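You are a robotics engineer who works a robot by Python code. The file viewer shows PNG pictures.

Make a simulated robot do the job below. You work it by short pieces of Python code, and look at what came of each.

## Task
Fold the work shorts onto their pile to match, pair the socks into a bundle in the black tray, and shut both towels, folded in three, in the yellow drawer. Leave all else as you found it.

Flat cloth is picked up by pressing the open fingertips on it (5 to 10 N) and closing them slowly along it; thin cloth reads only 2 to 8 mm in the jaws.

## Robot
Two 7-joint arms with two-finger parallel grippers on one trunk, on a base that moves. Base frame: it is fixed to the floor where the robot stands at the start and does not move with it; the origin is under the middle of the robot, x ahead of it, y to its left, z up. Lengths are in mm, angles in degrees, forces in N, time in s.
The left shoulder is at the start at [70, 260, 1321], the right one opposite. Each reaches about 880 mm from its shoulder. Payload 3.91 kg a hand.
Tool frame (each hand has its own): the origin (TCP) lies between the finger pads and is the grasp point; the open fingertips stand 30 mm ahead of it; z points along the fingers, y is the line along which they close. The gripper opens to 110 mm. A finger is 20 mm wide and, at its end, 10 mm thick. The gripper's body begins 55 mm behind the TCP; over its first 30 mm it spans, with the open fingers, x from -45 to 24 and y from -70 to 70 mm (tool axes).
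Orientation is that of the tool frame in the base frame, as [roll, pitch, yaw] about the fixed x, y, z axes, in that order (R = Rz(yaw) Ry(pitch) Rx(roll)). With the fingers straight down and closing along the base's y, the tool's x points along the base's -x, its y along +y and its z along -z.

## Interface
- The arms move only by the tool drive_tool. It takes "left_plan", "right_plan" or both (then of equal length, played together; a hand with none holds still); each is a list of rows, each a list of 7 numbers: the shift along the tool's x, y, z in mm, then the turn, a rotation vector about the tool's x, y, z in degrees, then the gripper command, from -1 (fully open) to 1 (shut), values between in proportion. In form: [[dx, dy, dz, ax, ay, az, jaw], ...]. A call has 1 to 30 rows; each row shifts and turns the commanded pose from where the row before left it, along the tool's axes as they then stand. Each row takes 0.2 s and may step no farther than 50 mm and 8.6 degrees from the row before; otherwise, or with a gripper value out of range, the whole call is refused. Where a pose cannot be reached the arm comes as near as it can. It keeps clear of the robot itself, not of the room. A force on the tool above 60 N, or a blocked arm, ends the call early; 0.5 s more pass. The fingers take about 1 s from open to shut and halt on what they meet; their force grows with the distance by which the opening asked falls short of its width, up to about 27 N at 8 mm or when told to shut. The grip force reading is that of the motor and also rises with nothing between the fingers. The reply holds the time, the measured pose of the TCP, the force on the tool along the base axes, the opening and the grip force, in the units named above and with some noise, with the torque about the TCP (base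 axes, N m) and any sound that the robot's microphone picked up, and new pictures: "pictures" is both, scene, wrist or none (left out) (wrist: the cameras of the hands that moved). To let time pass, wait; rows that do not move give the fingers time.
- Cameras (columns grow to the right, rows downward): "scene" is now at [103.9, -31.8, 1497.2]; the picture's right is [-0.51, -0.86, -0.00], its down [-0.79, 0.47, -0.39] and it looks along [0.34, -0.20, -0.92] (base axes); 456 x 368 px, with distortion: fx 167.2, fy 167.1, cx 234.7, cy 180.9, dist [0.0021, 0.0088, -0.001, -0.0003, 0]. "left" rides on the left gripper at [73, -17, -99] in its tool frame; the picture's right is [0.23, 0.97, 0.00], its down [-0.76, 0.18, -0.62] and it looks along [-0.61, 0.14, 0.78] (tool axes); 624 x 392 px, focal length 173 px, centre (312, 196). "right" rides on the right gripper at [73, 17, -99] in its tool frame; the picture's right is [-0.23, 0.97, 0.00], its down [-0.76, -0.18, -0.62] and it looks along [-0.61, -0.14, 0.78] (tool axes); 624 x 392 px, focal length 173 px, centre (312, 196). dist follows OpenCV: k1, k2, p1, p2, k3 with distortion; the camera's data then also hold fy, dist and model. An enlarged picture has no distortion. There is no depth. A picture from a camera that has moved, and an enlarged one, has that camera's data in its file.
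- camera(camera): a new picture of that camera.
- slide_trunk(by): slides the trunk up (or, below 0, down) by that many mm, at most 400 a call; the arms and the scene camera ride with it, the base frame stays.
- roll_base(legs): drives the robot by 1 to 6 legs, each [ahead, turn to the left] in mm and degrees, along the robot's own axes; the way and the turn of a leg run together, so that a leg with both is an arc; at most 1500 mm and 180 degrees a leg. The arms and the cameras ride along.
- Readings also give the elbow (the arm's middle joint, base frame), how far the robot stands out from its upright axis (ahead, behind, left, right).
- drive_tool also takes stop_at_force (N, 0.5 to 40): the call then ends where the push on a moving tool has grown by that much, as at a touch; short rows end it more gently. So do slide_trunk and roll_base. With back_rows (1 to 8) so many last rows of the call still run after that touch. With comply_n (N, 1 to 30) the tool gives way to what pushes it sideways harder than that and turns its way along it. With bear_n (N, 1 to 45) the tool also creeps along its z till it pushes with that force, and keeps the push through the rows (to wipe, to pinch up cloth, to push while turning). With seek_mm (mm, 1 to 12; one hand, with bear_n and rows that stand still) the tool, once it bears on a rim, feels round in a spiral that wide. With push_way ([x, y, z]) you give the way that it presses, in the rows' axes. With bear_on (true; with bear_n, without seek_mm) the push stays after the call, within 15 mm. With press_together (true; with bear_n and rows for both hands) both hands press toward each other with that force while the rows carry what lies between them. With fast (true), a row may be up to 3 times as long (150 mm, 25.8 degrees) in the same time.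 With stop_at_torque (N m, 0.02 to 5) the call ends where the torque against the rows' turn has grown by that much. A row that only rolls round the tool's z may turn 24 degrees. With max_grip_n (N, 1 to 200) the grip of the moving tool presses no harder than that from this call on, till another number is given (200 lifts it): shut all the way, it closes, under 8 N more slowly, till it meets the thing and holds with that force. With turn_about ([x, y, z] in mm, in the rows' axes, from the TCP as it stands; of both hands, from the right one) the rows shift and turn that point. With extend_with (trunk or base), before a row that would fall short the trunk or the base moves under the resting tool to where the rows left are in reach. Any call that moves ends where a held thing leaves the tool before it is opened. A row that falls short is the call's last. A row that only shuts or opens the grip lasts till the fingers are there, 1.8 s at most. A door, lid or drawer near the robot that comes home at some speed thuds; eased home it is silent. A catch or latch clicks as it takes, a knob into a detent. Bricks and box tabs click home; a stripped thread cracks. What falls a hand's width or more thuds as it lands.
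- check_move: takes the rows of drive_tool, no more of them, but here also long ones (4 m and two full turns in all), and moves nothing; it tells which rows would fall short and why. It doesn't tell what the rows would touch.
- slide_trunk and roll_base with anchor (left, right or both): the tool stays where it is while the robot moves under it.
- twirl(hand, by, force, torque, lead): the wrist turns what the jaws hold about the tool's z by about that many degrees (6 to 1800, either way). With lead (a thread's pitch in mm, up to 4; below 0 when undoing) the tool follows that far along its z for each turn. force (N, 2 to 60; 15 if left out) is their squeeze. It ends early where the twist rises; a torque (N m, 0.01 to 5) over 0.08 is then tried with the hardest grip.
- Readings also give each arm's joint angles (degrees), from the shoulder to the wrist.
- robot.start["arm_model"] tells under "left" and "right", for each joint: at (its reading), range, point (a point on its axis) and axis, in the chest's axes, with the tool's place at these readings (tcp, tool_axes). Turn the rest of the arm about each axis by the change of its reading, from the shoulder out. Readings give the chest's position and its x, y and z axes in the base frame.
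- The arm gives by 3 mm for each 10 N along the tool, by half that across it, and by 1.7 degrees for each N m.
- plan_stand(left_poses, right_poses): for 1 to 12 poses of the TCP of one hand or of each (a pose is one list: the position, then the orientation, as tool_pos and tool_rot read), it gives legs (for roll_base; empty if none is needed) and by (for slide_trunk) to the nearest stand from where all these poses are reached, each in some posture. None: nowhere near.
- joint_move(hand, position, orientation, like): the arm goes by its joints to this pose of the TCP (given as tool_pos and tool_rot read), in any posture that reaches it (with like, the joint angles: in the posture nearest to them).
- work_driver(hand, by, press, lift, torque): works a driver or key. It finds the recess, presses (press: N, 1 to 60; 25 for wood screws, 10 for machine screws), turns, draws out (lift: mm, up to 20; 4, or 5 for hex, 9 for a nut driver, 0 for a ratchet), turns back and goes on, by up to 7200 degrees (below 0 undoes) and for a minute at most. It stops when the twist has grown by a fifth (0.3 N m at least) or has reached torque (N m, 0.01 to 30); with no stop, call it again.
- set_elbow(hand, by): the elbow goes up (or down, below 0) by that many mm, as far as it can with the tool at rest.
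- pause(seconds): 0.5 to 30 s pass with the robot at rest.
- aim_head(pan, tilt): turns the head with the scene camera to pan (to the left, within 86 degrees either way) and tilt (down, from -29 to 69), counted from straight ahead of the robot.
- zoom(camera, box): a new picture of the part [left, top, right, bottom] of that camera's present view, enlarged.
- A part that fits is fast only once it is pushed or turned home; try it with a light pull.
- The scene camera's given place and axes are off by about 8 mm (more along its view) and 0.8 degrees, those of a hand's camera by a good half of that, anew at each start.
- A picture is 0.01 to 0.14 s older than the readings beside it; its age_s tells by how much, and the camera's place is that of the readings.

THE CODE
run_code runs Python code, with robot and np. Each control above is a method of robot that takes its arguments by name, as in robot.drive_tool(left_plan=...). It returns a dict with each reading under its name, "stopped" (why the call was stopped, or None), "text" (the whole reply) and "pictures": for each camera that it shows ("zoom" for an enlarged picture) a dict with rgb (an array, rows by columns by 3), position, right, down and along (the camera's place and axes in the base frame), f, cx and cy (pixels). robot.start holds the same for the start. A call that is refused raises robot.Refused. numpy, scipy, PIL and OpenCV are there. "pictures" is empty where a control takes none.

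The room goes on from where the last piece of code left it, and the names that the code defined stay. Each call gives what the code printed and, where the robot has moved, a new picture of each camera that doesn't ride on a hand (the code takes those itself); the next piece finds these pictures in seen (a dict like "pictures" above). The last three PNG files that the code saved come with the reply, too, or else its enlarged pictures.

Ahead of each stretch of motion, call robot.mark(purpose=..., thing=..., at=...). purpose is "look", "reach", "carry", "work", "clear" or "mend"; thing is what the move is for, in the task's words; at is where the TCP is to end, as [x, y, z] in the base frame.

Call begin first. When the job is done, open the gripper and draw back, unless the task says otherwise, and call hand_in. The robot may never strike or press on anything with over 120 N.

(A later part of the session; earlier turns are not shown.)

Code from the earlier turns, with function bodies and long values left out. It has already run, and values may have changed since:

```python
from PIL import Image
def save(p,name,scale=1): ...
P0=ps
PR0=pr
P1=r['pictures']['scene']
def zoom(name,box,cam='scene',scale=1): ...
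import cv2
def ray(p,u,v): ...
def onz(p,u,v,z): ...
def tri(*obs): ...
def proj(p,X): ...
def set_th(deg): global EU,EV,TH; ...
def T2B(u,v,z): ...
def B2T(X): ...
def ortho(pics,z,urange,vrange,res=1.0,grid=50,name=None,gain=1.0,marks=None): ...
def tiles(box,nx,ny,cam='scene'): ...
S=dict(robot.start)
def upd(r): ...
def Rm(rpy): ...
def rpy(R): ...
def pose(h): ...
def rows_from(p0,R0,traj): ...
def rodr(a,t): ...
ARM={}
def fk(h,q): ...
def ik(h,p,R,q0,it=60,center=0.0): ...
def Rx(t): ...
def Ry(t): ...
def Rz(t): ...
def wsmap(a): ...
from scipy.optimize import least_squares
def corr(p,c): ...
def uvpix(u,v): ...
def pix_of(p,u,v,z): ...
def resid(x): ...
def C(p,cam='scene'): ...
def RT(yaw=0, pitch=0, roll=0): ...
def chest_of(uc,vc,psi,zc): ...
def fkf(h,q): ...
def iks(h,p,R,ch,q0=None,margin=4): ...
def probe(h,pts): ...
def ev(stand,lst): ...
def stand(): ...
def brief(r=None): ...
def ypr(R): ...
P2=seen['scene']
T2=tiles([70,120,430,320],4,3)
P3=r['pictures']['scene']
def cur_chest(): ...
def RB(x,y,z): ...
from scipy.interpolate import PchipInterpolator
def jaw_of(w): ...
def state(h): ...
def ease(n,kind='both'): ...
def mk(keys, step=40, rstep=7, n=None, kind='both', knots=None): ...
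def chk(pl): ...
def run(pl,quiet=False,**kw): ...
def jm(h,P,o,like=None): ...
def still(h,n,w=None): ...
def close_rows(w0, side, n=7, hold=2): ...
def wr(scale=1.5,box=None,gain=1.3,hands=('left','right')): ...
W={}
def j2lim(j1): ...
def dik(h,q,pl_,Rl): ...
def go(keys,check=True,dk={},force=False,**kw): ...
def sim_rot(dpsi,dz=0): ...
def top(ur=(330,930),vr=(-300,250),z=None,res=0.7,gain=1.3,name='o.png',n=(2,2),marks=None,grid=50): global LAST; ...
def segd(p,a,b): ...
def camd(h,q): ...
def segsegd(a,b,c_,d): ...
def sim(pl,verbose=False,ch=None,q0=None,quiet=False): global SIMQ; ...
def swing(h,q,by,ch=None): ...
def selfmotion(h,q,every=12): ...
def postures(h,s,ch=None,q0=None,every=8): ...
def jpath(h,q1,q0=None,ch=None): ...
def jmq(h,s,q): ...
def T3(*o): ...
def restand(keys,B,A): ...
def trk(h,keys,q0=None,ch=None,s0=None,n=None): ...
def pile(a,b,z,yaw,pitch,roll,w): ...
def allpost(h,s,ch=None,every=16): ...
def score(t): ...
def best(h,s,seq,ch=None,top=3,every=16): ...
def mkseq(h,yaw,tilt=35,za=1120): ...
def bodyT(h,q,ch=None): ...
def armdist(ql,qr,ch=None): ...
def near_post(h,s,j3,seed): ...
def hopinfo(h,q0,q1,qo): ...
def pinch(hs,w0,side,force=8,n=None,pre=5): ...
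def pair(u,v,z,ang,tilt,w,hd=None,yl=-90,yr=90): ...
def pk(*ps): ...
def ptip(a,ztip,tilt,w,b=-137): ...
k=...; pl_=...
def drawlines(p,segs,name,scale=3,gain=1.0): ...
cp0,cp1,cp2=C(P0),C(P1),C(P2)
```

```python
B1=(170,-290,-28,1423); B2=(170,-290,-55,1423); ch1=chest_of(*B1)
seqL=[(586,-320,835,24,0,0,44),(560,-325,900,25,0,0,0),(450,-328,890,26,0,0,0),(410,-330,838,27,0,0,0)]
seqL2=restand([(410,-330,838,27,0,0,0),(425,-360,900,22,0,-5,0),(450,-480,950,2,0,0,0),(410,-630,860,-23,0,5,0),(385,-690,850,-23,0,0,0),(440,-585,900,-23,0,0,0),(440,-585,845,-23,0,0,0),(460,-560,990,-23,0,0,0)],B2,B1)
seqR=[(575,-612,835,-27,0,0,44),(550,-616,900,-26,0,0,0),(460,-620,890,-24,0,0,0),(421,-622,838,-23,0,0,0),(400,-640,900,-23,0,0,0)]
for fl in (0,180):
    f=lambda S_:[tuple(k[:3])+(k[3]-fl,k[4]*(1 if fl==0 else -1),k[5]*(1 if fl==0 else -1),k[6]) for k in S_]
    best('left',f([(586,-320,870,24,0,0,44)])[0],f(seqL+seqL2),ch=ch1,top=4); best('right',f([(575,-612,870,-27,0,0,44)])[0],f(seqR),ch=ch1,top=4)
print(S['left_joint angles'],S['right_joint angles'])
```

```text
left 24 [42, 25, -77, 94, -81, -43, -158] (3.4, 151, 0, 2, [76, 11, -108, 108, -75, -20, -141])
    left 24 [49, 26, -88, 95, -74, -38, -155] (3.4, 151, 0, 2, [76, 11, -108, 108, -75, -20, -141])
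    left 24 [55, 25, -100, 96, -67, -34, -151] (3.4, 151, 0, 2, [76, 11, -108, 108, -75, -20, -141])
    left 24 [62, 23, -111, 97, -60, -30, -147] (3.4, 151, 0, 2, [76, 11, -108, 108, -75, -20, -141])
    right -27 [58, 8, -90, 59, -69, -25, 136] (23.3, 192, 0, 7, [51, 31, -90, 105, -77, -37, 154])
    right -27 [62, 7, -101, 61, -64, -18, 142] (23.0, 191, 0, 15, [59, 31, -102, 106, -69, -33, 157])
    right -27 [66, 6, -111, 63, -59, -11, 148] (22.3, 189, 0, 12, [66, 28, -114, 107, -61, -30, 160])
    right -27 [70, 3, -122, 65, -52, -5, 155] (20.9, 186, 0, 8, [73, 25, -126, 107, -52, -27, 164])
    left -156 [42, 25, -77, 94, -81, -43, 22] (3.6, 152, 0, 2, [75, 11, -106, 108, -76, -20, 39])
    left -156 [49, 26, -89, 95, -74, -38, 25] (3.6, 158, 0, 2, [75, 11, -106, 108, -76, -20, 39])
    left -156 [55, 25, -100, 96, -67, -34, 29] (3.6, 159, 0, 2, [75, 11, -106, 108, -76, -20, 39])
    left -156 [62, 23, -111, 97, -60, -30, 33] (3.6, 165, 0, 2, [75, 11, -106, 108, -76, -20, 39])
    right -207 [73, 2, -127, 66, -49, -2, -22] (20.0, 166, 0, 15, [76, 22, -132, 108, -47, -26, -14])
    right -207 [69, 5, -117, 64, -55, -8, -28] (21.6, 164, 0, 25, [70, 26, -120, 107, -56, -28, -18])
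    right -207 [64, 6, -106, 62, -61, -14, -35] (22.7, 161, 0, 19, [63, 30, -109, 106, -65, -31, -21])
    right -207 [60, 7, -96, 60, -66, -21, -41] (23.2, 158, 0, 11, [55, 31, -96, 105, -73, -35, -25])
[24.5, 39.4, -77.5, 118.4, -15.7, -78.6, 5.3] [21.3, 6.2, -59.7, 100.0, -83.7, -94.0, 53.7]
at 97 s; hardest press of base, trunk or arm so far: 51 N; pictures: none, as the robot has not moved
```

```python
def trk(h,keys,q0=None,ch=None,s0=None,n=None):
    c,Rc=ch or cur_chest(); q=np.array(S[h+'_joint angles'],float) if q0 is None else np.array(q0,float)
    k=np.vstack([state(h) if s0 is None else s0,np.array(keys,float)]); n=n or 5*(len(k)-1); F=PchipInterpolator(np.linspace(0,1,len(k)),k); m=99;cm=999;em=0;jm_=999;wl=999
    A=ARM[h]
    for x in F(np.linspace(0,1,n+1)[1:]):
        q,e=dik(h,q,Rc.T@(T2B(*x[:3])-c),Rc.T@RT(*x[3:6])); m=min(m,q[1]-j2lim(q[0])); cm=min(cm,camd(h,q)); em=max(em,e); jm_=min(jm_,np.min(np.minimum(q-A['rng'][:,0],A['rng'][:,1]-q)))
        wl=min(wl,min(wall_d(b) for b in bodyT(h,q,(c,Rc))))
    return round(float(m),1),round(cm),round(em),round(jm_),round(wl),q.round().astype(int).tolist()
def wall_d(b): return min(b[1]-(-830-(990-b[0])*0.12),1015-b[0])
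def score(t): return min(t[0]/4,(t[1]-76)/10,(3-t[2])/1.5,t[3]/2.5,(t[4]-70)/25)
B1=(170,-255,-27,1423); B2=(170,-255,-58,1423); ch1=chest_of(*B1)
seqL2=restand([(410,-330,838,27,0,0,0),(425,-360,900,22,0,-5,0),(450,-480,950,2,0,0,0),(410,-630,860,-23,0,5,0),(385,-690,850,-23,0,0,0),(440,-585,900,-23,0,0,0),(440,-585,845,-23,0,0,0),(460,-560,990,-23,0,0,0)],B2,B1)
best('left',f([(586,-320,870,24,0,0,44)])[0],f(seqL+seqL2),ch=ch1,top=5)
for fl in (0,180):
    g=lambda S_:[tuple(k[:3])+(k[3]+fl,)+tuple(k[4:]) for k in S_]
    best('right',g([(575,-612,870,-27,0,0,44)])[0],g(seqR),ch=ch1,top=5)
```

```text
left -156 [45, 19, -79, 87, -80, -41, 21] (0.9, 153, 0, 2, 322, [74, 12, -103, 103, -77, -19, 36])
    left -156 [51, 19, -90, 89, -74, -36, 25] (0.9, 160, 0, 2, 322, [74, 12, -103, 103, -77, -19, 36])
    left -156 [57, 19, -101, 90, -67, -31, 30] (0.9, 162, 0, 2, 322, [74, 12, -103, 103, -77, -19, 36])
    left -156 [64, 16, -112, 92, -60, -26, 34] (0.8, 168, 0, 3, 321, [75, 12, -106, 104, -75, -18, 37])
    left -156 [69, 13, -123, 93, -53, -22, 39] (0.1, 172, 0, 4, 318, [82, 9, -116, 105, -66, -15, 39])
    right -27 [75, 5, -133, 67, -44, 1, 159] (23.2, 183, 0, 9, 107, [79, 25, -138, 107, -41, -23, 162])
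    right -27 [58, 12, -90, 59, -68, -23, 133] (27.3, 191, 0, 10, 106, [52, 37, -90, 104, -74, -34, 148])
    right -27 [63, 11, -101, 61, -63, -16, 139] (27.2, 190, 0, 17, 97, [60, 36, -102, 105, -66, -31, 151])
    right -27 [71, 8, -122, 65, -51, -4, 152] (25.1, 186, 0, 13, 97, [74, 30, -127, 107, -49, -25, 158])
    right -27 [67, 10, -112, 63, -57, -9, 145] (26.5, 188, 0, 18, 93, [67, 34, -115, 106, -58, -28, 154])
    right 153 [56, 12, -83, 58, -70, -28, -51] (27.2, 157, 0, 5, 115, [47, 37, -82, 103, -79, -37, -34])
    right 153 [76, 4, -137, 68, -41, 3, -19] (22.4, 169, 0, 5, 113, [81, 23, -142, 107, -37, -22, -17])
    right 153 [60, 12, -94, 60, -66, -20, -45] (27.4, 160, 0, 13, 102, [55, 37, -94, 104, -71, -33, -31])
    right 153 [73, 7, -126, 66, -48, -2, -26] (24.5, 168, 0, 16, 99, [76, 28, -131, 107, -46, -24, -21])
    right 153 [64, 11, -105, 62, -61, -13, -39] (27.0, 163, 0, 19, 95, [63, 35, -107, 105, -63, -30, -28])
at 97 s; hardest press of base, trunk or arm so far: 51 N; pictures: none, as the robot has not moved
```

```python
robot.mark(purpose="reach",thing="socks",at=T2B(586,-320,836).tolist())
r=upd(robot.roll_base(legs=[[0,-70],[788,0],[76,49]])); brief(r)
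top(ur=(300,1020),vr=(-780,-100),res=0.7,gain=1.1,n=(3,2))
```

```text
t 106.2 stand (np.float64(171.7), np.float64(-258.6), np.float64(-28.2), 1423.5)
  left T [ 589.7 -272.6  914.6] ypr [-118.6   -0.3   29.4] F [0.0, 0.2, 0.4] w 40.2 g 0.1 q [25, 39, -78, 118, -16, -78, 5] elb [ 581.   65. 1143.]
  right T [ 490.7 -459.1  916.3] ypr [ 61.5   0.2 -29.6] F [0.4, 0.2, 0.4] w 39.9 g 0.0 q [21, 6, -60, 100, -84, -94, 54] elb [ 242. -607. 1076.]
at 106 s; hardest press of base, trunk or arm so far: 51 N; pictures: scene, o.png
```

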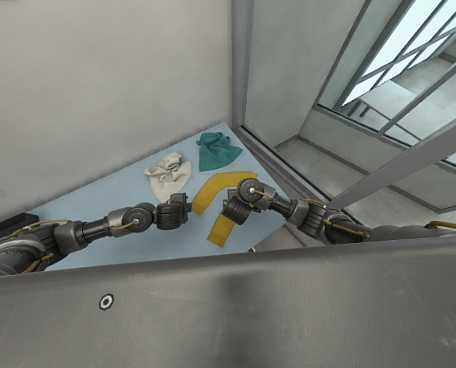

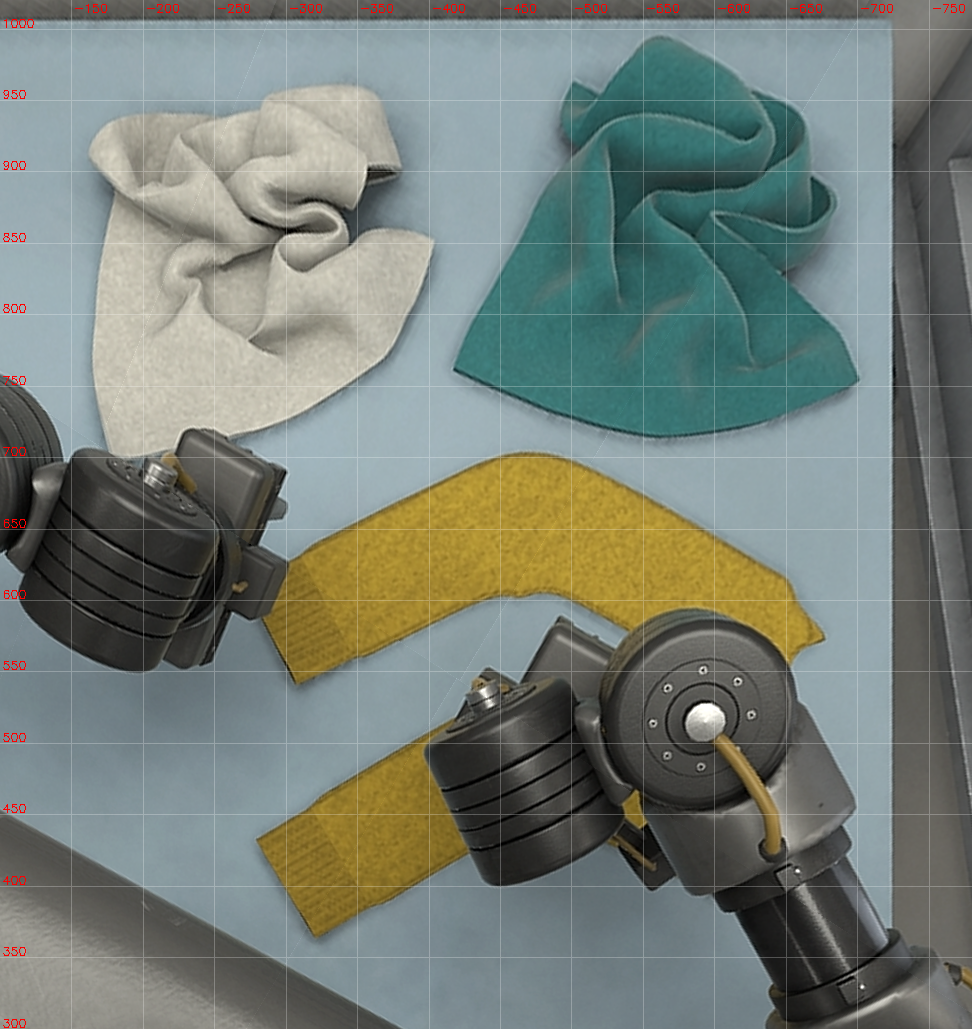

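```python
o=ortho([C(p) for p in [P2]+T2],804,(330,730),(-730,-230),res=1.0,grid=0)
def ymask(o):
    o=o.astype(int); return ((o[...,0]-o[...,2]>55)&(o[...,1]-o[...,2]>35)).astype(np.uint8)
n_,lab,st_,cen=cv2.connectedComponentsWithStats(ymask(o)); ids=np.argsort(-st_[1:,4])[:2]+1
pts={}
for i in ids:
    cs=max(cv2.findContours((lab==i).astype(np.uint8),cv2.RETR_EXTERNAL,cv2.CHAIN_APPROX_NONE)[0],key=len)[:,0]
    P=np.c_[730-cs[:,1],-230-cs[:,0]].astype(float)+[2.5,0]; pts['B' if P[:,0].mean()>540 else 'A']=P; print(st_[i,4])
from scipy.spatial import cKDTree
tr_=cKDTree(pts['A']); cB=pts['B'].mean(0)
def xf(x,P): a=np.radians(x[2]); return (P-cB)@np.array([[np.cos(a),np.sin(a)],[-np.sin(a),np.cos(a)]])+cB+x[:2]
s=least_squares(lambda x:tr_.query(xf(x,pts['B']))[0],[-165,-8,4]); XF=s.x; print(XF,np.sqrt(2*s.cost/len(pts['B'])))
gB={'left':np.array([589,-320.]),'right':np.array([576,-612.])}; gA={h:xf(XF,gB[h]) for h in gB}; print(gA)
ortho([C(p) for p in [P2]+T2],804,(330,730),(-730,-230),res=0.6,name='o.png',marks=[gB['left']-[2.5,0],gB['right']-[2.5,0],gA['left']-[2.5,0],gA['right']-[2.5,0]])
for yw in (-27,153):
    print('R',yw,trk('right',[(540,-560,895,(61+yw)/2,0,-12,44),(576,-612,868,yw,0,0,44)]+[tuple(k[:3])+(k[3]+27+yw,)+tuple(k[4:]) for k in seqR]))
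print('L',trk('left',[(589,-320,868,-156,0,0,44)]+f(seqL)))
print('L',trk('left',[(589,-320,868,-156,0,0,44)]+f(seqL+seqL2)))
```

```text
35413
35104
[-165.17426979   -7.40772548    4.08062766] 0.5985879952958076
{'left': array([ 412.94952935, -329.42510913]), 'right': array([ 420.76126243, -621.60994246])}
R -27 (-10.5, 75, 0, 3, 235, [3, -19, 30, 105, -67, -110, 30])
R 153 (26.0, 128, 0, 6, 105, [53, 35, -91, 104, -73, -34, -32])
L (-13.2, 76, 0, 2, 366, [-7, -4, -25, 95, -82, -97, -18])
L (-13.2, 77, 24, 2, 362, [6, -4, -24, 110, -4, -114, -116])
at 106 s; hardest press of base, trunk or arm so far: 51 N; pictures: o.png
```

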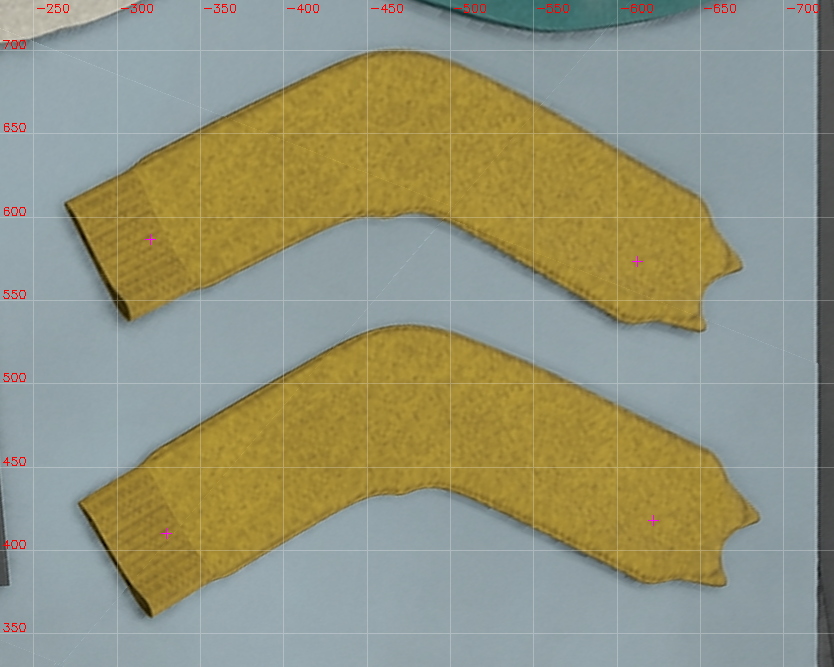

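```python
p=zoom('wall',[230,100,456,280],scale=2.2); pc=C(p)
for z in (715,): 
    for px in ((335,196),(345,205),(262,150),(300,182)): print(px,B2T(onz(C(seen['scene']),*px,z)).round())
seqR=[(576,-612,835,-27,0,0,44),(555,-614,900,-26,0,0,0),(460,-620,890,-24,0,0,0),(421,-622,838,-23,0,0,0),(410,-630,890,-23,0,0,0)]
for yw in (-27,153):
    g=lambda S_:[tuple(k[:3])+(k[3]+yw+27,)+tuple(k[4:]) for k in S_]
    s=g([(576,-612,870,-27,0,0,44)])[0]
    for q in sorted(allpost('right',s,every=20),key=lambda q:(q[5]>-80,q[4] if q[5]<=-80 else q[5]))[:30]:
        t=trk('right',g(seqR),q0=q,s0=np.array(s))
        if t[0]>1: print(yw,q.round().astype(int).tolist(),t)
```

```text
(335, 196) [ 258. -998.  715.]
(345, 205) [  191. -1003.   715.]
(262, 150) [ 740. -846.  715.]
(300, 182) [ 432. -893.  715.]
-27 [21, -5, -12, 70, -21, -92, 33] (1.3, 82, 0, 12, 268, [-3, -7, 6, 105, -30, -103, 18])
-27 [20, -6, -15, 72, -6, -92, 21] (4.4, 79, 0, 13, 268, [-4, -2, -3, 106, -11, -102, 9])
-27 [20, -6, -18, 71, 9, -92, 8] (3.7, 76, 0, 13, 268, [-3, 2, -11, 106, 8, -102, -1])
-27 [20, -7, -20, 70, 25, -92, -4] (1.9, 73, 0, 12, 268, [-1, 7, -20, 105, 26, -103, -10])
-27 [41, 6, -43, 53, -78, -59, 107] (21.6, 177, 0, 2, 133, [43, 32, -75, 99, -82, -40, 144])
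-27 [45, 8, -56, 54, -77, -48, 115] (23.5, 185, 0, 2, 133, [43, 32, -75, 99, -82, -40, 144])
-27 [51, 10, -70, 56, -74, -37, 122] (24.9, 189, 0, 2, 133, [43, 32, -75, 99, -82, -40, 144])
-27 [56, 10, -84, 58, -70, -27, 129] (25.7, 191, 0, 6, 122, [48, 33, -83, 100, -77, -37, 146])
-27 [61, 10, -98, 60, -64, -18, 137] (25.7, 190, 0, 15, 108, [57, 32, -99, 102, -68, -32, 150])
-27 [67, 8, -112, 62, -58, -9, 145] (24.9, 188, 0, 18, 102, [66, 30, -114, 103, -58, -28, 154])
-27 [72, 6, -125, 65, -50, -2, 153] (23.2, 185, 0, 12, 107, [74, 25, -129, 104, -48, -24, 159])
-27 [76, 2, -138, 67, -40, 4, 162] (20.6, 182, 0, 4, 123, [80, 19, -142, 105, -37, -21, 165])
153 [21, -5, -12, 70, -22, -92, -146] (1.1, 160, 0, 10, 213, [-3, -7, 7, 105, -31, -103, -162])
153 [20, -6, -15, 72, -7, -92, -159] (4.3, 164, 0, 2, 212, [-4, -3, -2, 106, -13, -103, -170])
153 [41, 6, -43, 53, -78, -59, -73] (21.7, 147, 0, 2, 133, [43, 32, -75, 99, -82, -40, -36])
153 [46, 9, -57, 54, -76, -47, -65] (23.6, 154, 0, 2, 133, [43, 32, -75, 99, -82, -40, -36])
153 [51, 10, -71, 56, -74, -37, -58] (25.0, 154, 0, 2, 133, [43, 32, -75, 99, -82, -40, -36])
153 [56, 10, -85, 58, -70, -27, -50] (25.7, 157, 0, 6, 121, [48, 33, -84, 100, -77, -37, -34])
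153 [62, 10, -99, 60, -64, -17, -43] (25.7, 161, 0, 15, 107, [57, 32, -100, 102, -67, -32, -30])
153 [67, 8, -112, 63, -57, -9, -35] (24.8, 165, 0, 23, 102, [66, 30, -115, 103, -57, -28, -26])
153 [72, 5, -126, 65, -49, -2, -27] (23.1, 168, 0, 17, 108, [74, 25, -129, 104, -47, -24, -21])
153 [76, 2, -138, 67, -40, 4, -18] (20.4, 170, 0, 4, 124, [80, 19, -143, 105, -36, -21, -15])
at 106 s; hardest press of base, trunk or arm so far: 51 N; pictures: wall.png
```

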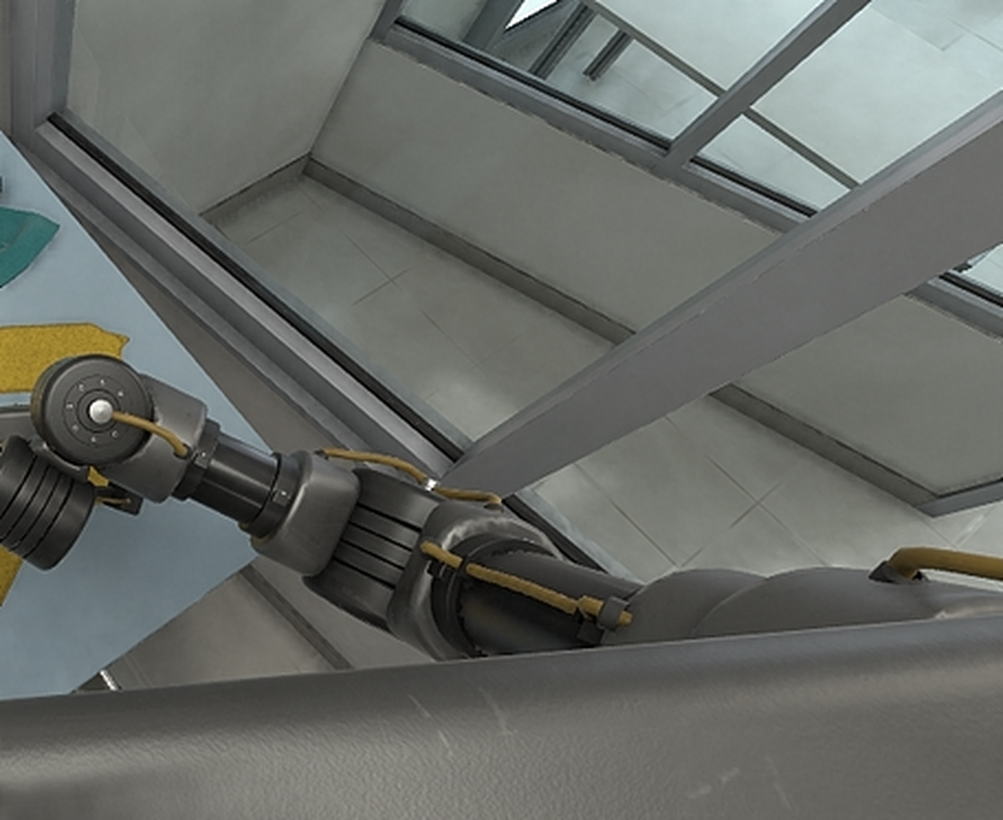

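```python
r=go({'right':[(540,-560,897,107,0,-12,44),(576,-612,868,153,0,0,44)]},step=35,rstep=7.3)
sL=(589,-320,872,-156,0,0,44); qL=near_post('left',sL,-92,[51,19,-90,89,-74,-36,25]); hopinfo('left',np.array(S['left_joint angles']),qL,np.array(S['right_joint angles']))
print(jpath('left',qL).round())
```

```text
14 rows: every row is in reach
  sim right chest margin 19.6 cam 113 err 0 qmin [23, 8, -90, 58, -82, -90, -48] qmax [58, 20, -61, 101, -67, -23, 52] elbow zmin 1083 vmin -737
  arm-arm axis distance 214
t 109.2 stand (np.float64(171.7), np.float64(-258.6), np.float64(-28.2), 1423.2)
  left T [ 590.5 -272.4  914.2] ypr [-118.6   -0.3   29.4] F [-0.3, 0.3, 0.8] w 40.2 g 0.1 q [24, 39, -77, 118, -16, -79, 5] elb [ 580.   65. 1142.]
  right T [ 576.4 -611.9  867.5] ypr [153.1   0.3  -0. ] F [0.4, 0.2, 0.1] w 42.9 g 0.1 q [57, 10, -87, 57, -69, -25, -50] elb [ 377. -702. 1219.]
  hop left [52, 21, -92, 92, -73, -36, 28] dev 27 zmin 867 chest 39 cam 109 armdist 270 mid [ 573. -339.  877.]
[[ 590. -273.  915.   51.  109.]
 [ 586. -297.  905.   50.  117.]
 [ 582. -317.  895.   49.  124.]
 [ 577. -331.  886.   47.  131.]
 [ 573. -339.  877.   46.  138.]
 [ 572. -342.  871.   44.  145.]
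 [ 574. -339.  867.   42.  151.]
 [ 580. -331.  867.   41.  157.]
 [ 588. -320.  872.   39.  162.]]
at 109 s; hardest press of base, trunk or arm so far: 51 N; pictures: scene
```

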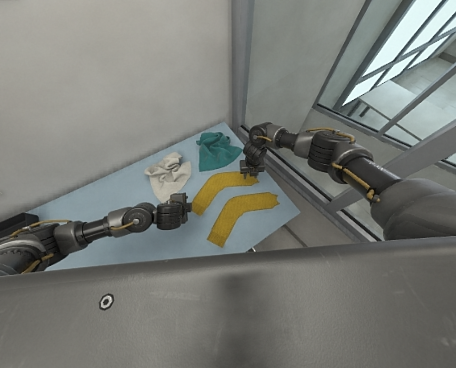

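```python
jmq('left',sL,qL)
def wtop(ur,vr,z=804,res=0.6,marks=None,gain=1.1,hands=('left','right'),name='o.png'):
    ims=[]
    for h in hands:
        W[h]=robot.camera(camera=h)['pictures'][h]
        ims.append(ortho([C(W[h],h)],z,ur[h] if isinstance(ur,dict) else ur,vr[h] if isinstance(vr,dict) else vr,res=res,grid=20,gain=gain,marks=marks))
    H=max(i.shape[0] for i in ims); Image.fromarray(np.hstack([np.pad(i,((0,H-i.shape[0]),(0,0),(0,0))) for i in ims])).save(name)
wtop((340,720),{'left':(-480,-200),'right':(-740,-460)},res=0.5,marks=[gB['left'],gB['right'],gA['left'],gA['right']])
```

```text
t 111.6 stand (np.float64(171.7), np.float64(-258.6), np.float64(-28.2), 1423.3)
  left T [ 589.3 -320.   871.7] ypr [-1.562e+02 -1.000e-01 -1.000e-01] F [-0.4, 0.3, -0.2] w 40.2 g 0.1 q [51, 21, -91, 91, -74, -36, 27] elb [ 660. -101. 1195.]
  right T [ 576.4 -612.3  867.7] ypr [152.9   0.2   0. ] F [0.4, 0.1, -0.1] w 42.9 g 0.0 q [57, 10, -87, 58, -69, -25, -49] elb [ 377. -703. 1219.]
at 112 s; hardest press of base, trunk or arm so far: 51 N; pictures: scene, o.png
```

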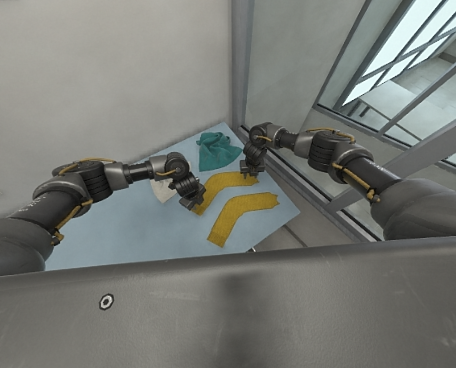

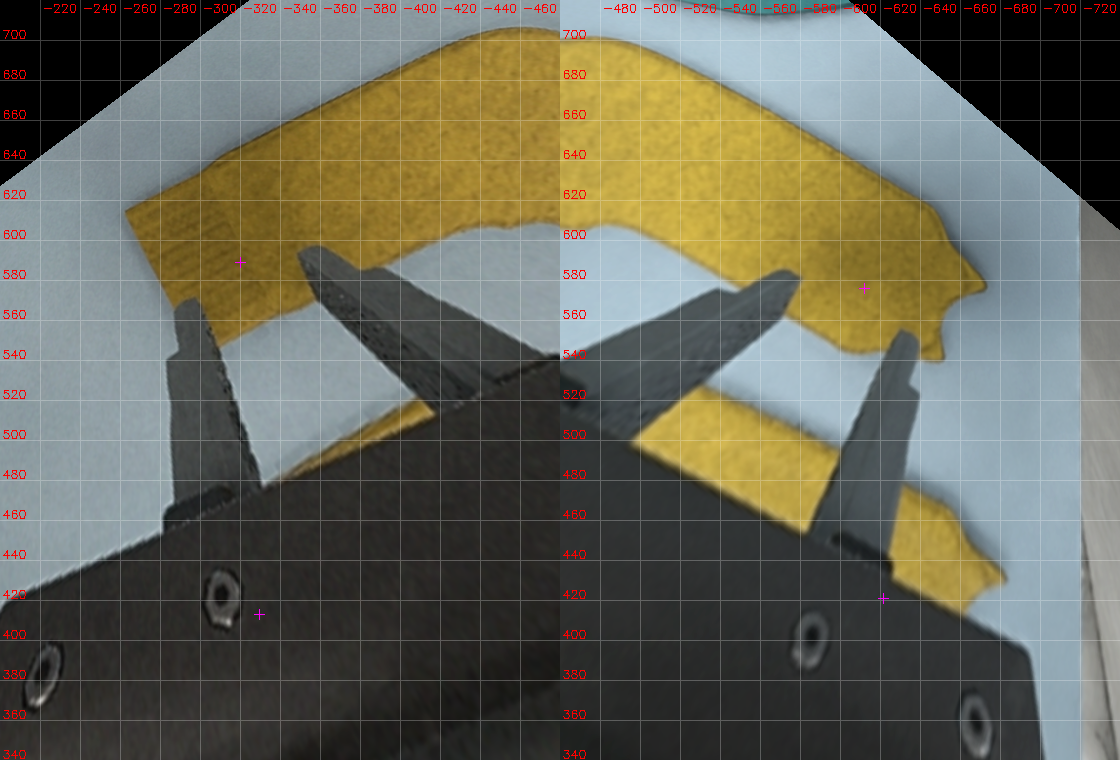

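```python
r=go({'left':[(593,-316,858,-156,0,0,44),(593,-316,840,-156,0,0,44)],'right':[(581,-609,856,153,0,0,44),(581,-609,840,153,0,0,44)]},step=12,n=4)
if r and not r['stopped']:
    r=pinch(('left','right'),44,{'left':1,'right':-1},force=7,pre=4)
    wr(1.3,[170,40,454,250],gain=1.1)
```

```text
4 rows: every row is in reach
  sim left chest margin 38.3 cam 160 err 0 qmin [49, 21, -92, 86, -73, -36, 20] qmax [51, 22, -91, 90, -67, -36, 26] elbow zmin 1183 vmin -99
  sim right chest margin 25.4 cam 170 err 0 qmin [55, 7, -89, 50, -68, -25, -54] qmax [57, 9, -88, 56, -64, -23, -50] elbow zmin 1208 vmin -698
  arm-arm axis distance 292
t 113.4 stand (np.float64(171.7), np.float64(-258.6), np.float64(-28.2), 1423.3)
  left T [ 592.8 -316.6  840.4] ypr [-1.557e+02 -1.000e-01 -1.000e-01] F [-0.8, -0.2, -0.1] w 44.4 g 0.1 q [49, 21, -92, 86, -68, -36, 20] elb [ 650.  -98. 1183.]
  right T [ 582.2 -609.5  839.7] ypr [ 1.529e+02 -3.000e-01  1.000e-01] F [0.2, 0.1, 0.1] w 42.9 g 0.1 q [55, 7, -89, 50, -63, -23, -54] elb [ 381. -682. 1208.]
  * left_mean force [-1.7, 0.77, 6.72]
  * right_mean force [-0.29, -1.1, 6.74]
t 116.6 stand (np.float64(171.7), np.float64(-258.6), np.float64(-28.2), 1423.3)
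  left T [ 600.5 -334.   832.4] ypr [-155.8   -0.    -0.2] F [-1.6, 0.5, 7.9] w 3.3 g 23.2 q [49, 18, -92, 80, -66, -35, 17] elb [ 646. -116. 1181.]
  right T [ 590.6 -592.4  832.2] ypr [152.8  -0.5   0. ] F [-0.2, -0.8, 6.3] w 3.6 g 26.7 q [55, 4, -90, 45, -62, -23, -56] elb [ 392. -660. 1205.]
at 117 s; hardest press of base, trunk or arm so far: 51 N; pictures: scene, w.png
```

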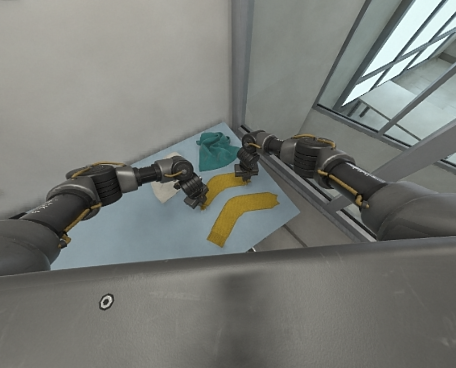

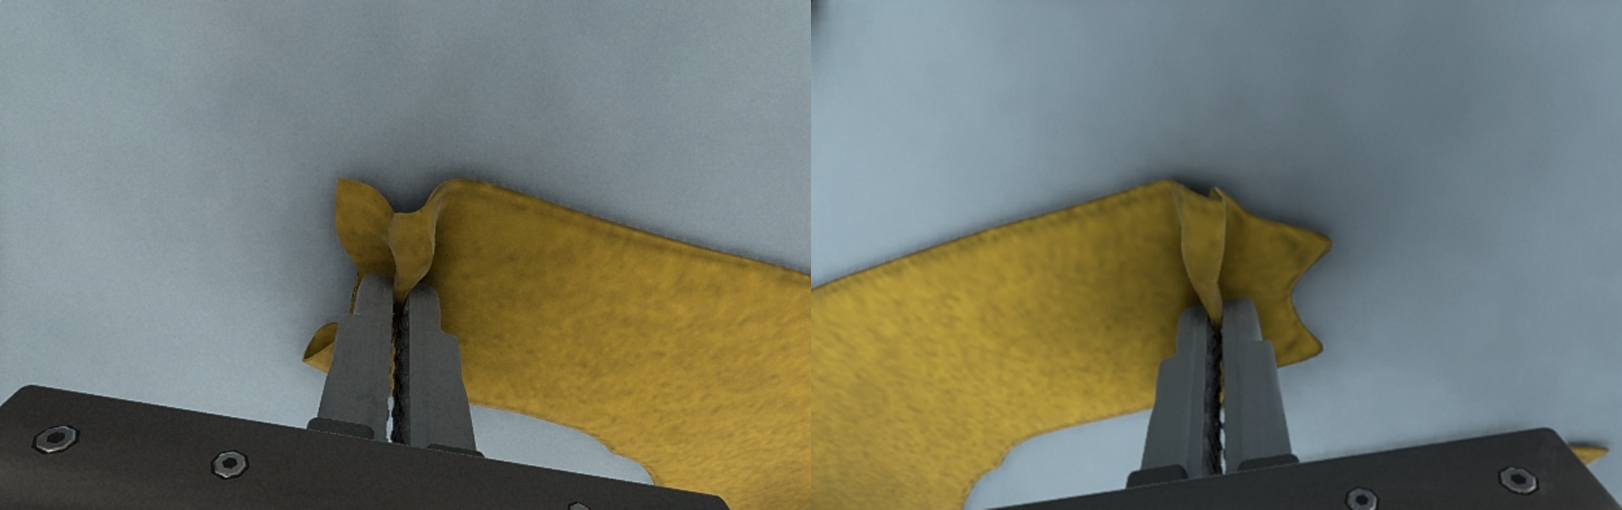

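```python
robot.mark(purpose="carry",thing="socks: one on the other, toe to toe",at=T2B(425,-342,838).tolist())
s0={h:state(h) for h in ('left','right')}
def along(h,f_,z,w=0):
    p=xf(XF*f_,s0[h][:2]-[4,4])+[4,4]; return (p[0],p[1],z,s0[h][3]+XF[2]*f_,0,0,w)
k={h:[along(h,0.1,875),along(h,0.45,905),along(h,0.8,872),along(h,1.0,840)] for h in s0}
r=go(k,step=20)
top(ur=(320,720),vr=(-740,-220),res=0.6,gain=1.1,marks=[tuple(p+[0.5,0]) for p in pts['A'][::25]]); wr(1.3,[130,20,494,270],gain=1.1)
```

```text
14 rows: every row is in reach
  sim left chest margin 22.9 cam 160 err 0 qmin [44, 6, -102, 81, -82, -47, 19] qmax [54, 19, -90, 102, -68, -35, 56] elbow zmin 1145 vmin -172
  sim right chest margin 22.6 cam 158 err 0 qmin [46, 4, -89, 47, -78, -38, -54] qmax [57, 26, -85, 88, -63, -23, -34] elbow zmin 1180 vmin -763
  arm-arm axis distance 243
t 119.9 stand (np.float64(171.7), np.float64(-258.6), np.float64(-28.2), 1423.8)
  left T [ 425.8 -342.6  837.1] ypr [-151.7    0.2    0.6] F [0.2, -0.2, 1.0] w 3.3 g 23.6 q [50, 4, -114, 96, -66, -42, 58] elb [ 609. -199. 1173.]
  right T [ 434.4 -601.8  837.1] ypr [1.569e+02 2.000e-01 1.000e-01] F [0.1, 0.1, 0.6] w 3.6 g 26.2 q [52, 25, -99, 89, -62, -33, -37] elb [ 295. -770. 1201.]
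at 120 s; hardest press of base, trunk or arm so far: 51 N; pictures: scene, o.png, w.png
```

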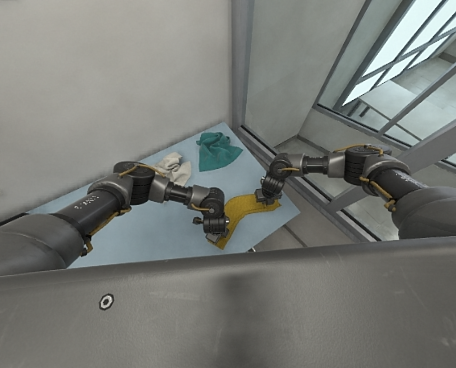

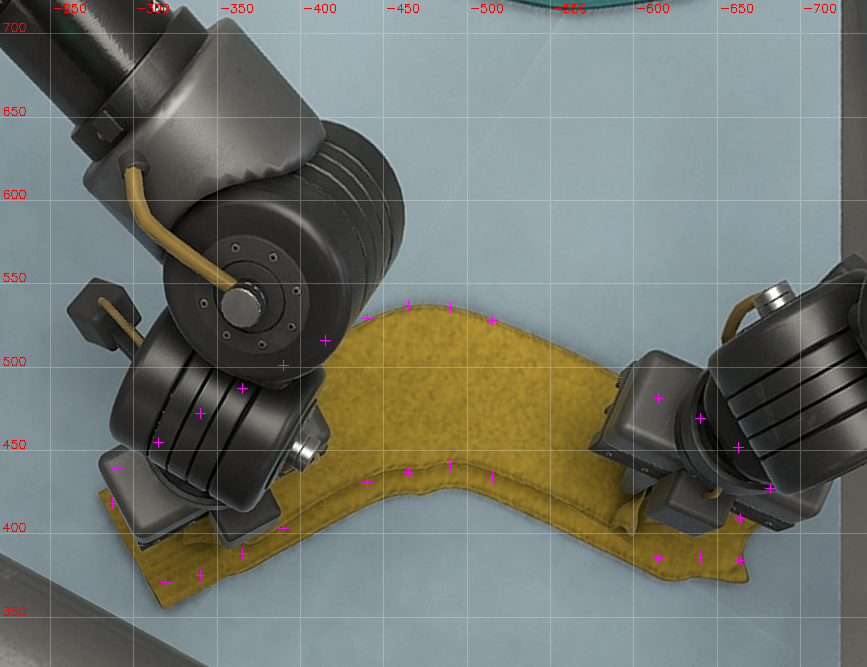

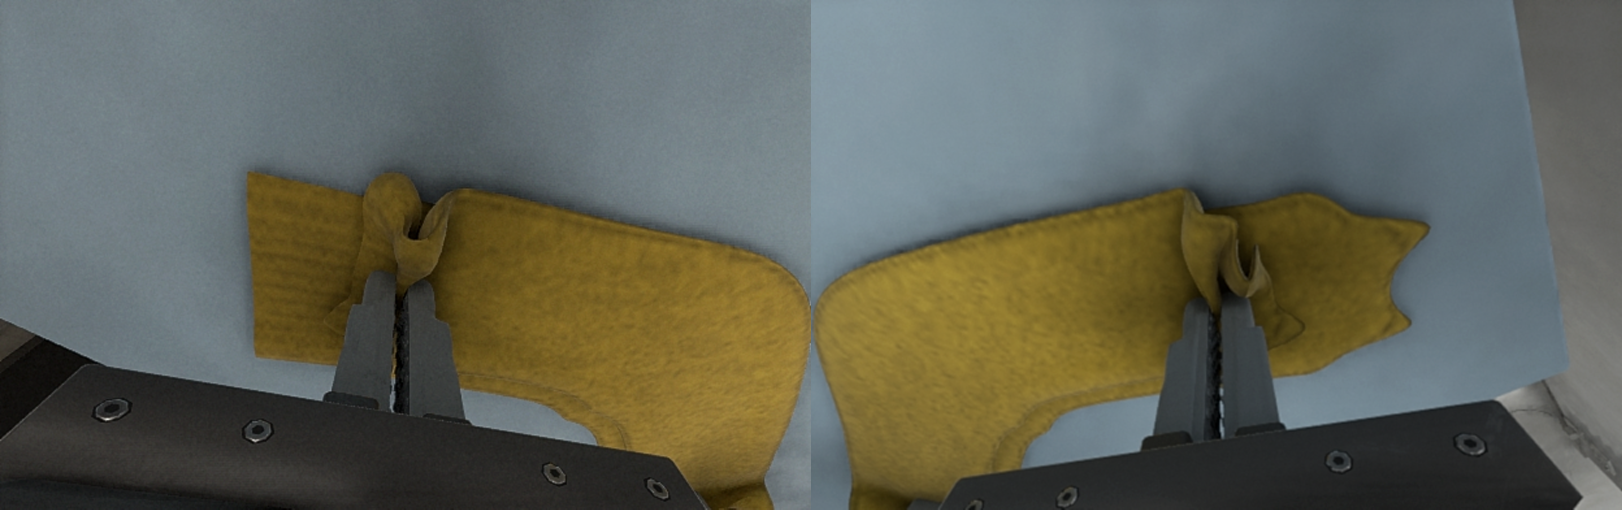

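```python
robot.mark(purpose="mend",thing="socks: line the upper one up with the lower",at=T2B(413,-342,838).tolist())
sl,sr=state('left'),state('right')
# roll>0 tips the fingers toward the tool's +y: outward is -y for the left hand, +y for the right
k={'left':[(sl[0]-3,sl[1]+2,878,sl[3],0,-8,0),(sl[0]-9,sl[1]+7,872,sl[3],0,-14,0),(sl[0]-14,sl[1]+5,848,sl[3],0,-10,0),(sl[0]-12,sl[1],838,sl[3],0,0,0)],
   'right':[(sr[0]-3,sr[1]-3,880,sr[3],0,10,0),(sr[0]-10,sr[1]-10,874,sr[3],0,20,0),(sr[0]-15,sr[1]-8,850,sr[3],0,16,0),(sr[0]-12,sr[1],838,sr[3],0,0,0)]}
r=go(k,step=12,rstep=5)
top(ur=(320,720),vr=(-740,-220),res=0.6,gain=1.1); wr(1.3,[170,40,454,250],gain=1.2)
```

```text
1 rows: every row is in reach
  sim left chest margin 19.8 cam 168 err 0 qmin [50, 2, -114, 96, -68, -43, 60] qmax [50, 2, -114, 96, -68, -43, 60] elbow zmin 1170 vmin -206
  sim right chest margin 44.2 cam 160 err 0 qmin [51, 27, -99, 91, -62, -34, -37] qmax [51, 27, -99, 91, -62, -34, -37] elbow zmin 1201 vmin -774
  arm-arm axis distance 241
t 120.9 stand (np.float64(171.7), np.float64(-258.6), np.float64(-28.2), 1423.7)
  left T [ 413.8 -342.5  838.2] ypr [-1.518e+02 -0.000e+00 -1.000e-01] F [-0.1, -0.5, 0.2] w 3.3 g 23.3 q [50, 2, -114, 96, -69, -42, 60] elb [ 601. -206. 1169.]
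  right T [ 422.6 -601.7  838.7] ypr [1.57e+02 2.00e-01 1.00e-01] F [0.3, -0.4, 0.4] w 3.6 g 27.0 q [52, 26, -99, 91, -62, -34, -36] elb [ 287. -774. 1201.]
at 121 s; hardest press of base, trunk or arm so far: 51 N; pictures: scene, o.png, w.png
```

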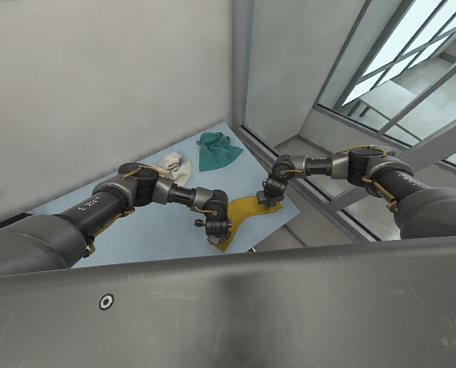

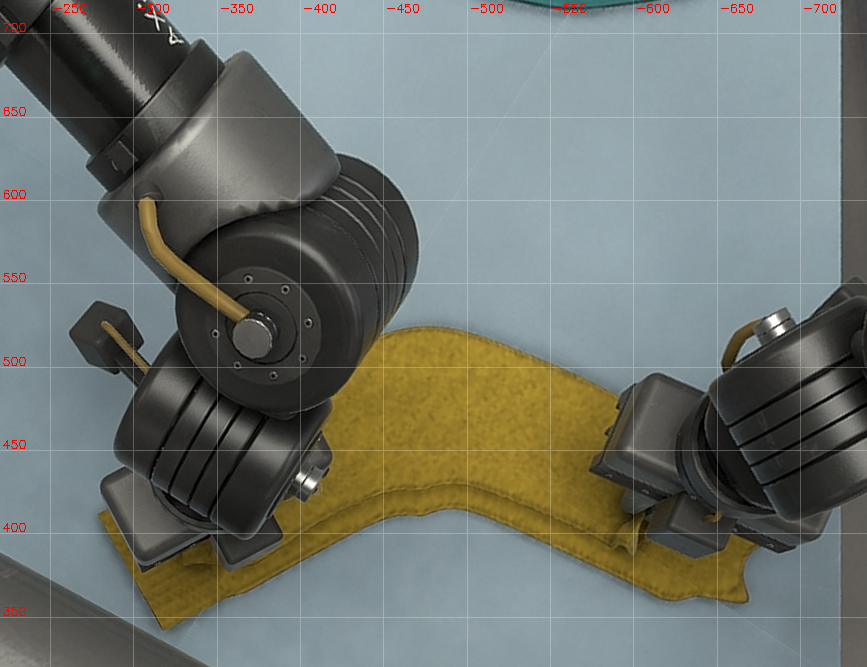

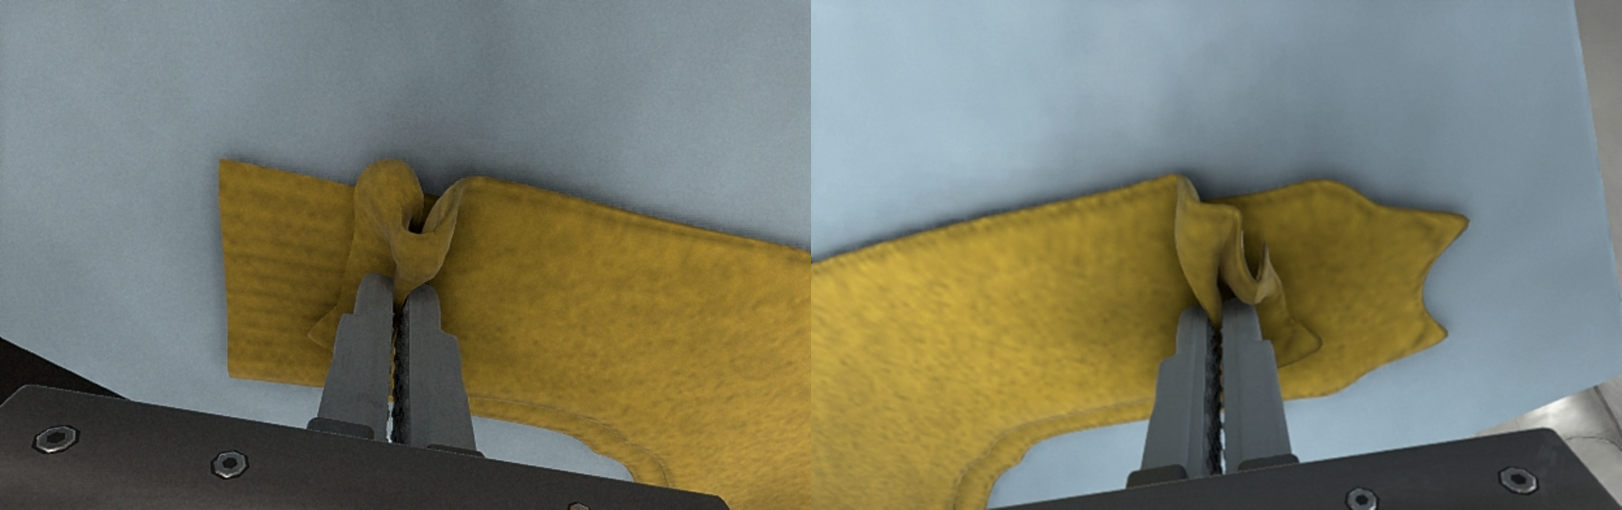

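```python
def mk(keys,step=40,rstep=7,n=None,kind='both',knots=None):
    K={}
    for h,k in keys.items():
        s0=state(h); k=np.array(k,float); s0[3]+=360*np.round((k[0,3]-s0[3])/360); K[h]=np.vstack([s0,k])
    seg=np.max([np.maximum(np.linalg.norm(np.diff(k[:,:3],axis=0),axis=1)/step,np.linalg.norm(np.diff(k[:,3:6],axis=0),axis=1)/rstep) for k in K.values()],0)
    seg=np.maximum(seg,0.7)
    if knots is None: knots=np.r_[0,np.cumsum(seg)]
    knots=np.array(knots,float); F={h:PchipInterpolator(knots/knots[-1],k) for h,k in K.items()}
    m=max(n or 1,int(np.ceil(seg.sum())))
    while True:
        s=ease(m,kind); out={}; ok=True
        for h in K:
            X=F[h](s); p,R=pose(h); rows=rows_from(p,R,[(T2B(*x[:3]),RT(*x[3:6]),jaw_of(x[6])) for x in X]); out[h+'_plan']=rows; a=np.array(rows)
            if np.linalg.norm(a[:,:3],axis=1).max()>min(49,step*1.15) or np.linalg.norm(a[:,3:6],axis=1).max()>min(8.5,rstep*1.15): ok=False
        if ok: return out
        m+=1
sl,sr=state('left'),state('right')
k={'left':[(sl[0],sl[1]+2,880,sl[3],0,-8,0),(sl[0]-5,sl[1]+7,880,sl[3],0,-14,0),(sl[0]-15,sl[1]+5,850,sl[3],0,-10,0),(sl[0]-14,sl[1],838,sl[3],0,0,0)],
   'right':[(sr[0],sr[1]-3,882,sr[3],0,10,0),(sr[0]-6,sr[1]-10,882,sr[3],0,20,0),(sr[0]-16,sr[1]-8,852,sr[3],0,16,0),(sr[0]-14,sr[1],838,sr[3],0,0,0)]}
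r=go(k,step=14,rstep=5)
top(ur=(320,720),vr=(-740,-220),res=0.6,gain=1.1); wr(1.3,[170,40,454,250],gain=1.2)
```

```text
14 rows: every row is in reach
  sim left chest margin 16.0 cam 168 err 0 qmin [49, -2, -115, 92, -82, -43, 62] qmax [54, 2, -109, 99, -70, -25, 69] elbow zmin 1165 vmin -237
  sim right chest margin 31.7 cam 156 err 0 qmin [52, 12, -115, 91, -82, -37, -35] qmax [63, 26, -99, 96, -54, -31, -5] elbow zmin 1203 vmin -781
  arm-arm axis distance 140
t 124.3 stand (np.float64(171.7), np.float64(-258.6), np.float64(-28.2), 1423.4)
  left T [ 399.9 -343.2  838. ] ypr [-1.518e+02 -1.000e-01 -4.000e-01] F [-0.7, 0.2, 0.6] w 3.3 g 23.4 q [52, -1, -120, 96, -66, -40, 66] elb [ 598. -230. 1181.]
  right T [ 408.9 -602.2  837.9] ypr [157.   -0.2  -0.2] F [0.0, 0.0, 0.2] w 3.6 g 26.4 q [60, 25, -115, 95, -52, -30, -30] elb [ 313. -782. 1232.]
at 124 s; hardest press of base, trunk or arm so far: 51 N; pictures: scene, o.png, w.png
```

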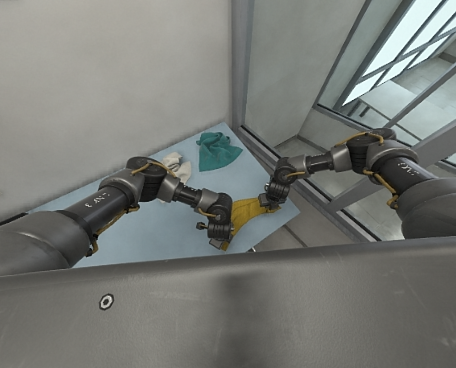

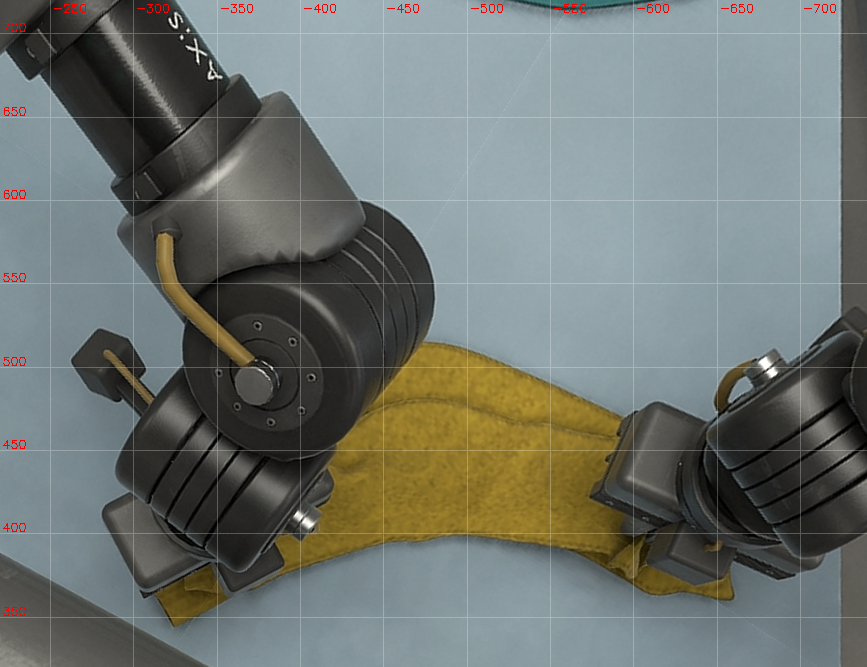

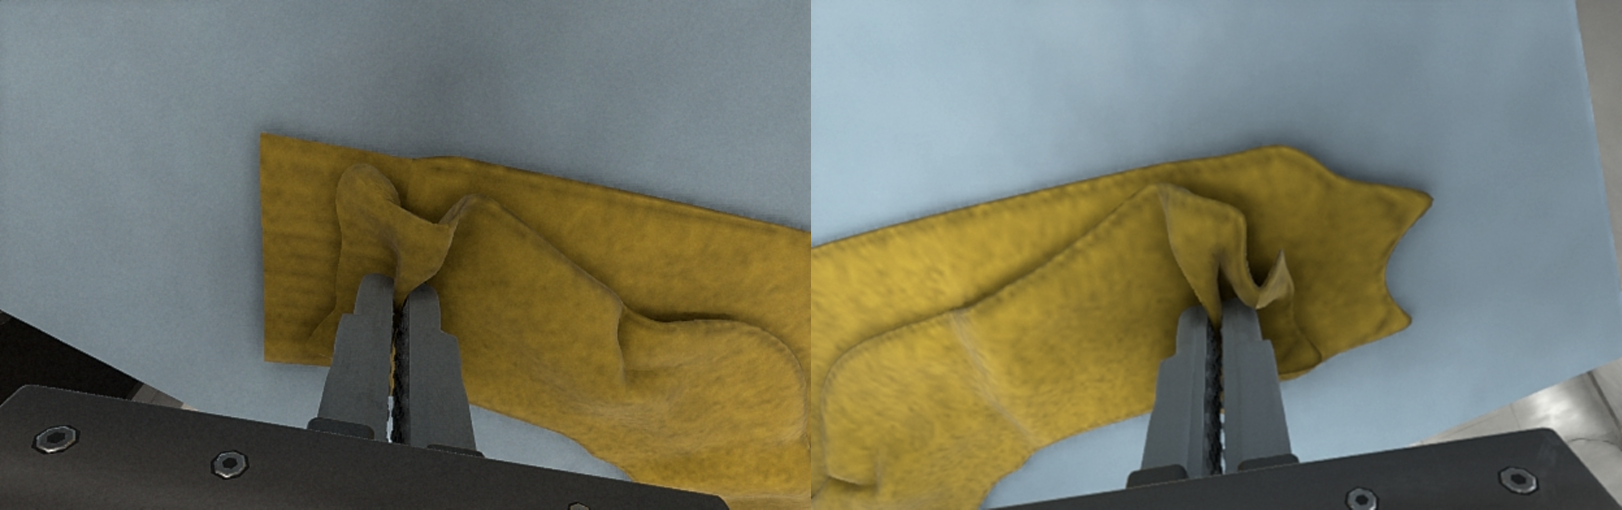

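```python
sl,sr=state('left'),state('right')
k={h:[(s[0]+12,s[1],868,s[3],0,0,0),(s[0]+50,s[1],915,s[3],0,0,0),(s[0]+95,s[1],958,s[3],0,0,0)] for h,s in (('left',sl),('right',sr))}
r=go(k,step=22)
o=top(ur=(320,720),vr=(-740,-220),res=0.6,gain=1.1); wr(1.3,[130,20,494,270],gain=1.2)
```

```text
8 rows: every row is in reach
  sim left chest margin 16.9 cam 172 err 0 qmin [53, -1, -120, 98, -76, -40, 67] qmax [69, 8, -111, 114, -67, -28, 74] elbow zmin 1186 vmin -232
  sim right chest margin 41.0 cam 163 err 0 qmin [60, 20, -115, 96, -68, -30, -28] qmax [74, 25, -108, 100, -54, -18, -19] elbow zmin 1237 vmin -786
  arm-arm axis distance 235
t 126.3 stand (np.float64(171.7), np.float64(-258.6), np.float64(-28.2), 1424.3)
  left T [ 494.8 -342.3  958.1] ypr [-1.519e+02  1.000e-01  2.000e-01] F [-0.3, -0.5, 0.0] w 3.3 g 23.7 q [74, 6, -119, 115, -68, -27, 74] elb [ 682. -224. 1307.]
  right T [ 503.3 -601.9  958.3] ypr [157.   -0.2  -0.2] F [0.2, 0.3, -0.2] w 3.6 g 26.4 q [74, 20, -108, 97, -68, -18, -19] elb [ 372. -776. 1313.]
at 128 s; hardest press of base, trunk or arm so far: 51 N; pictures: scene, o.png, w.png
```

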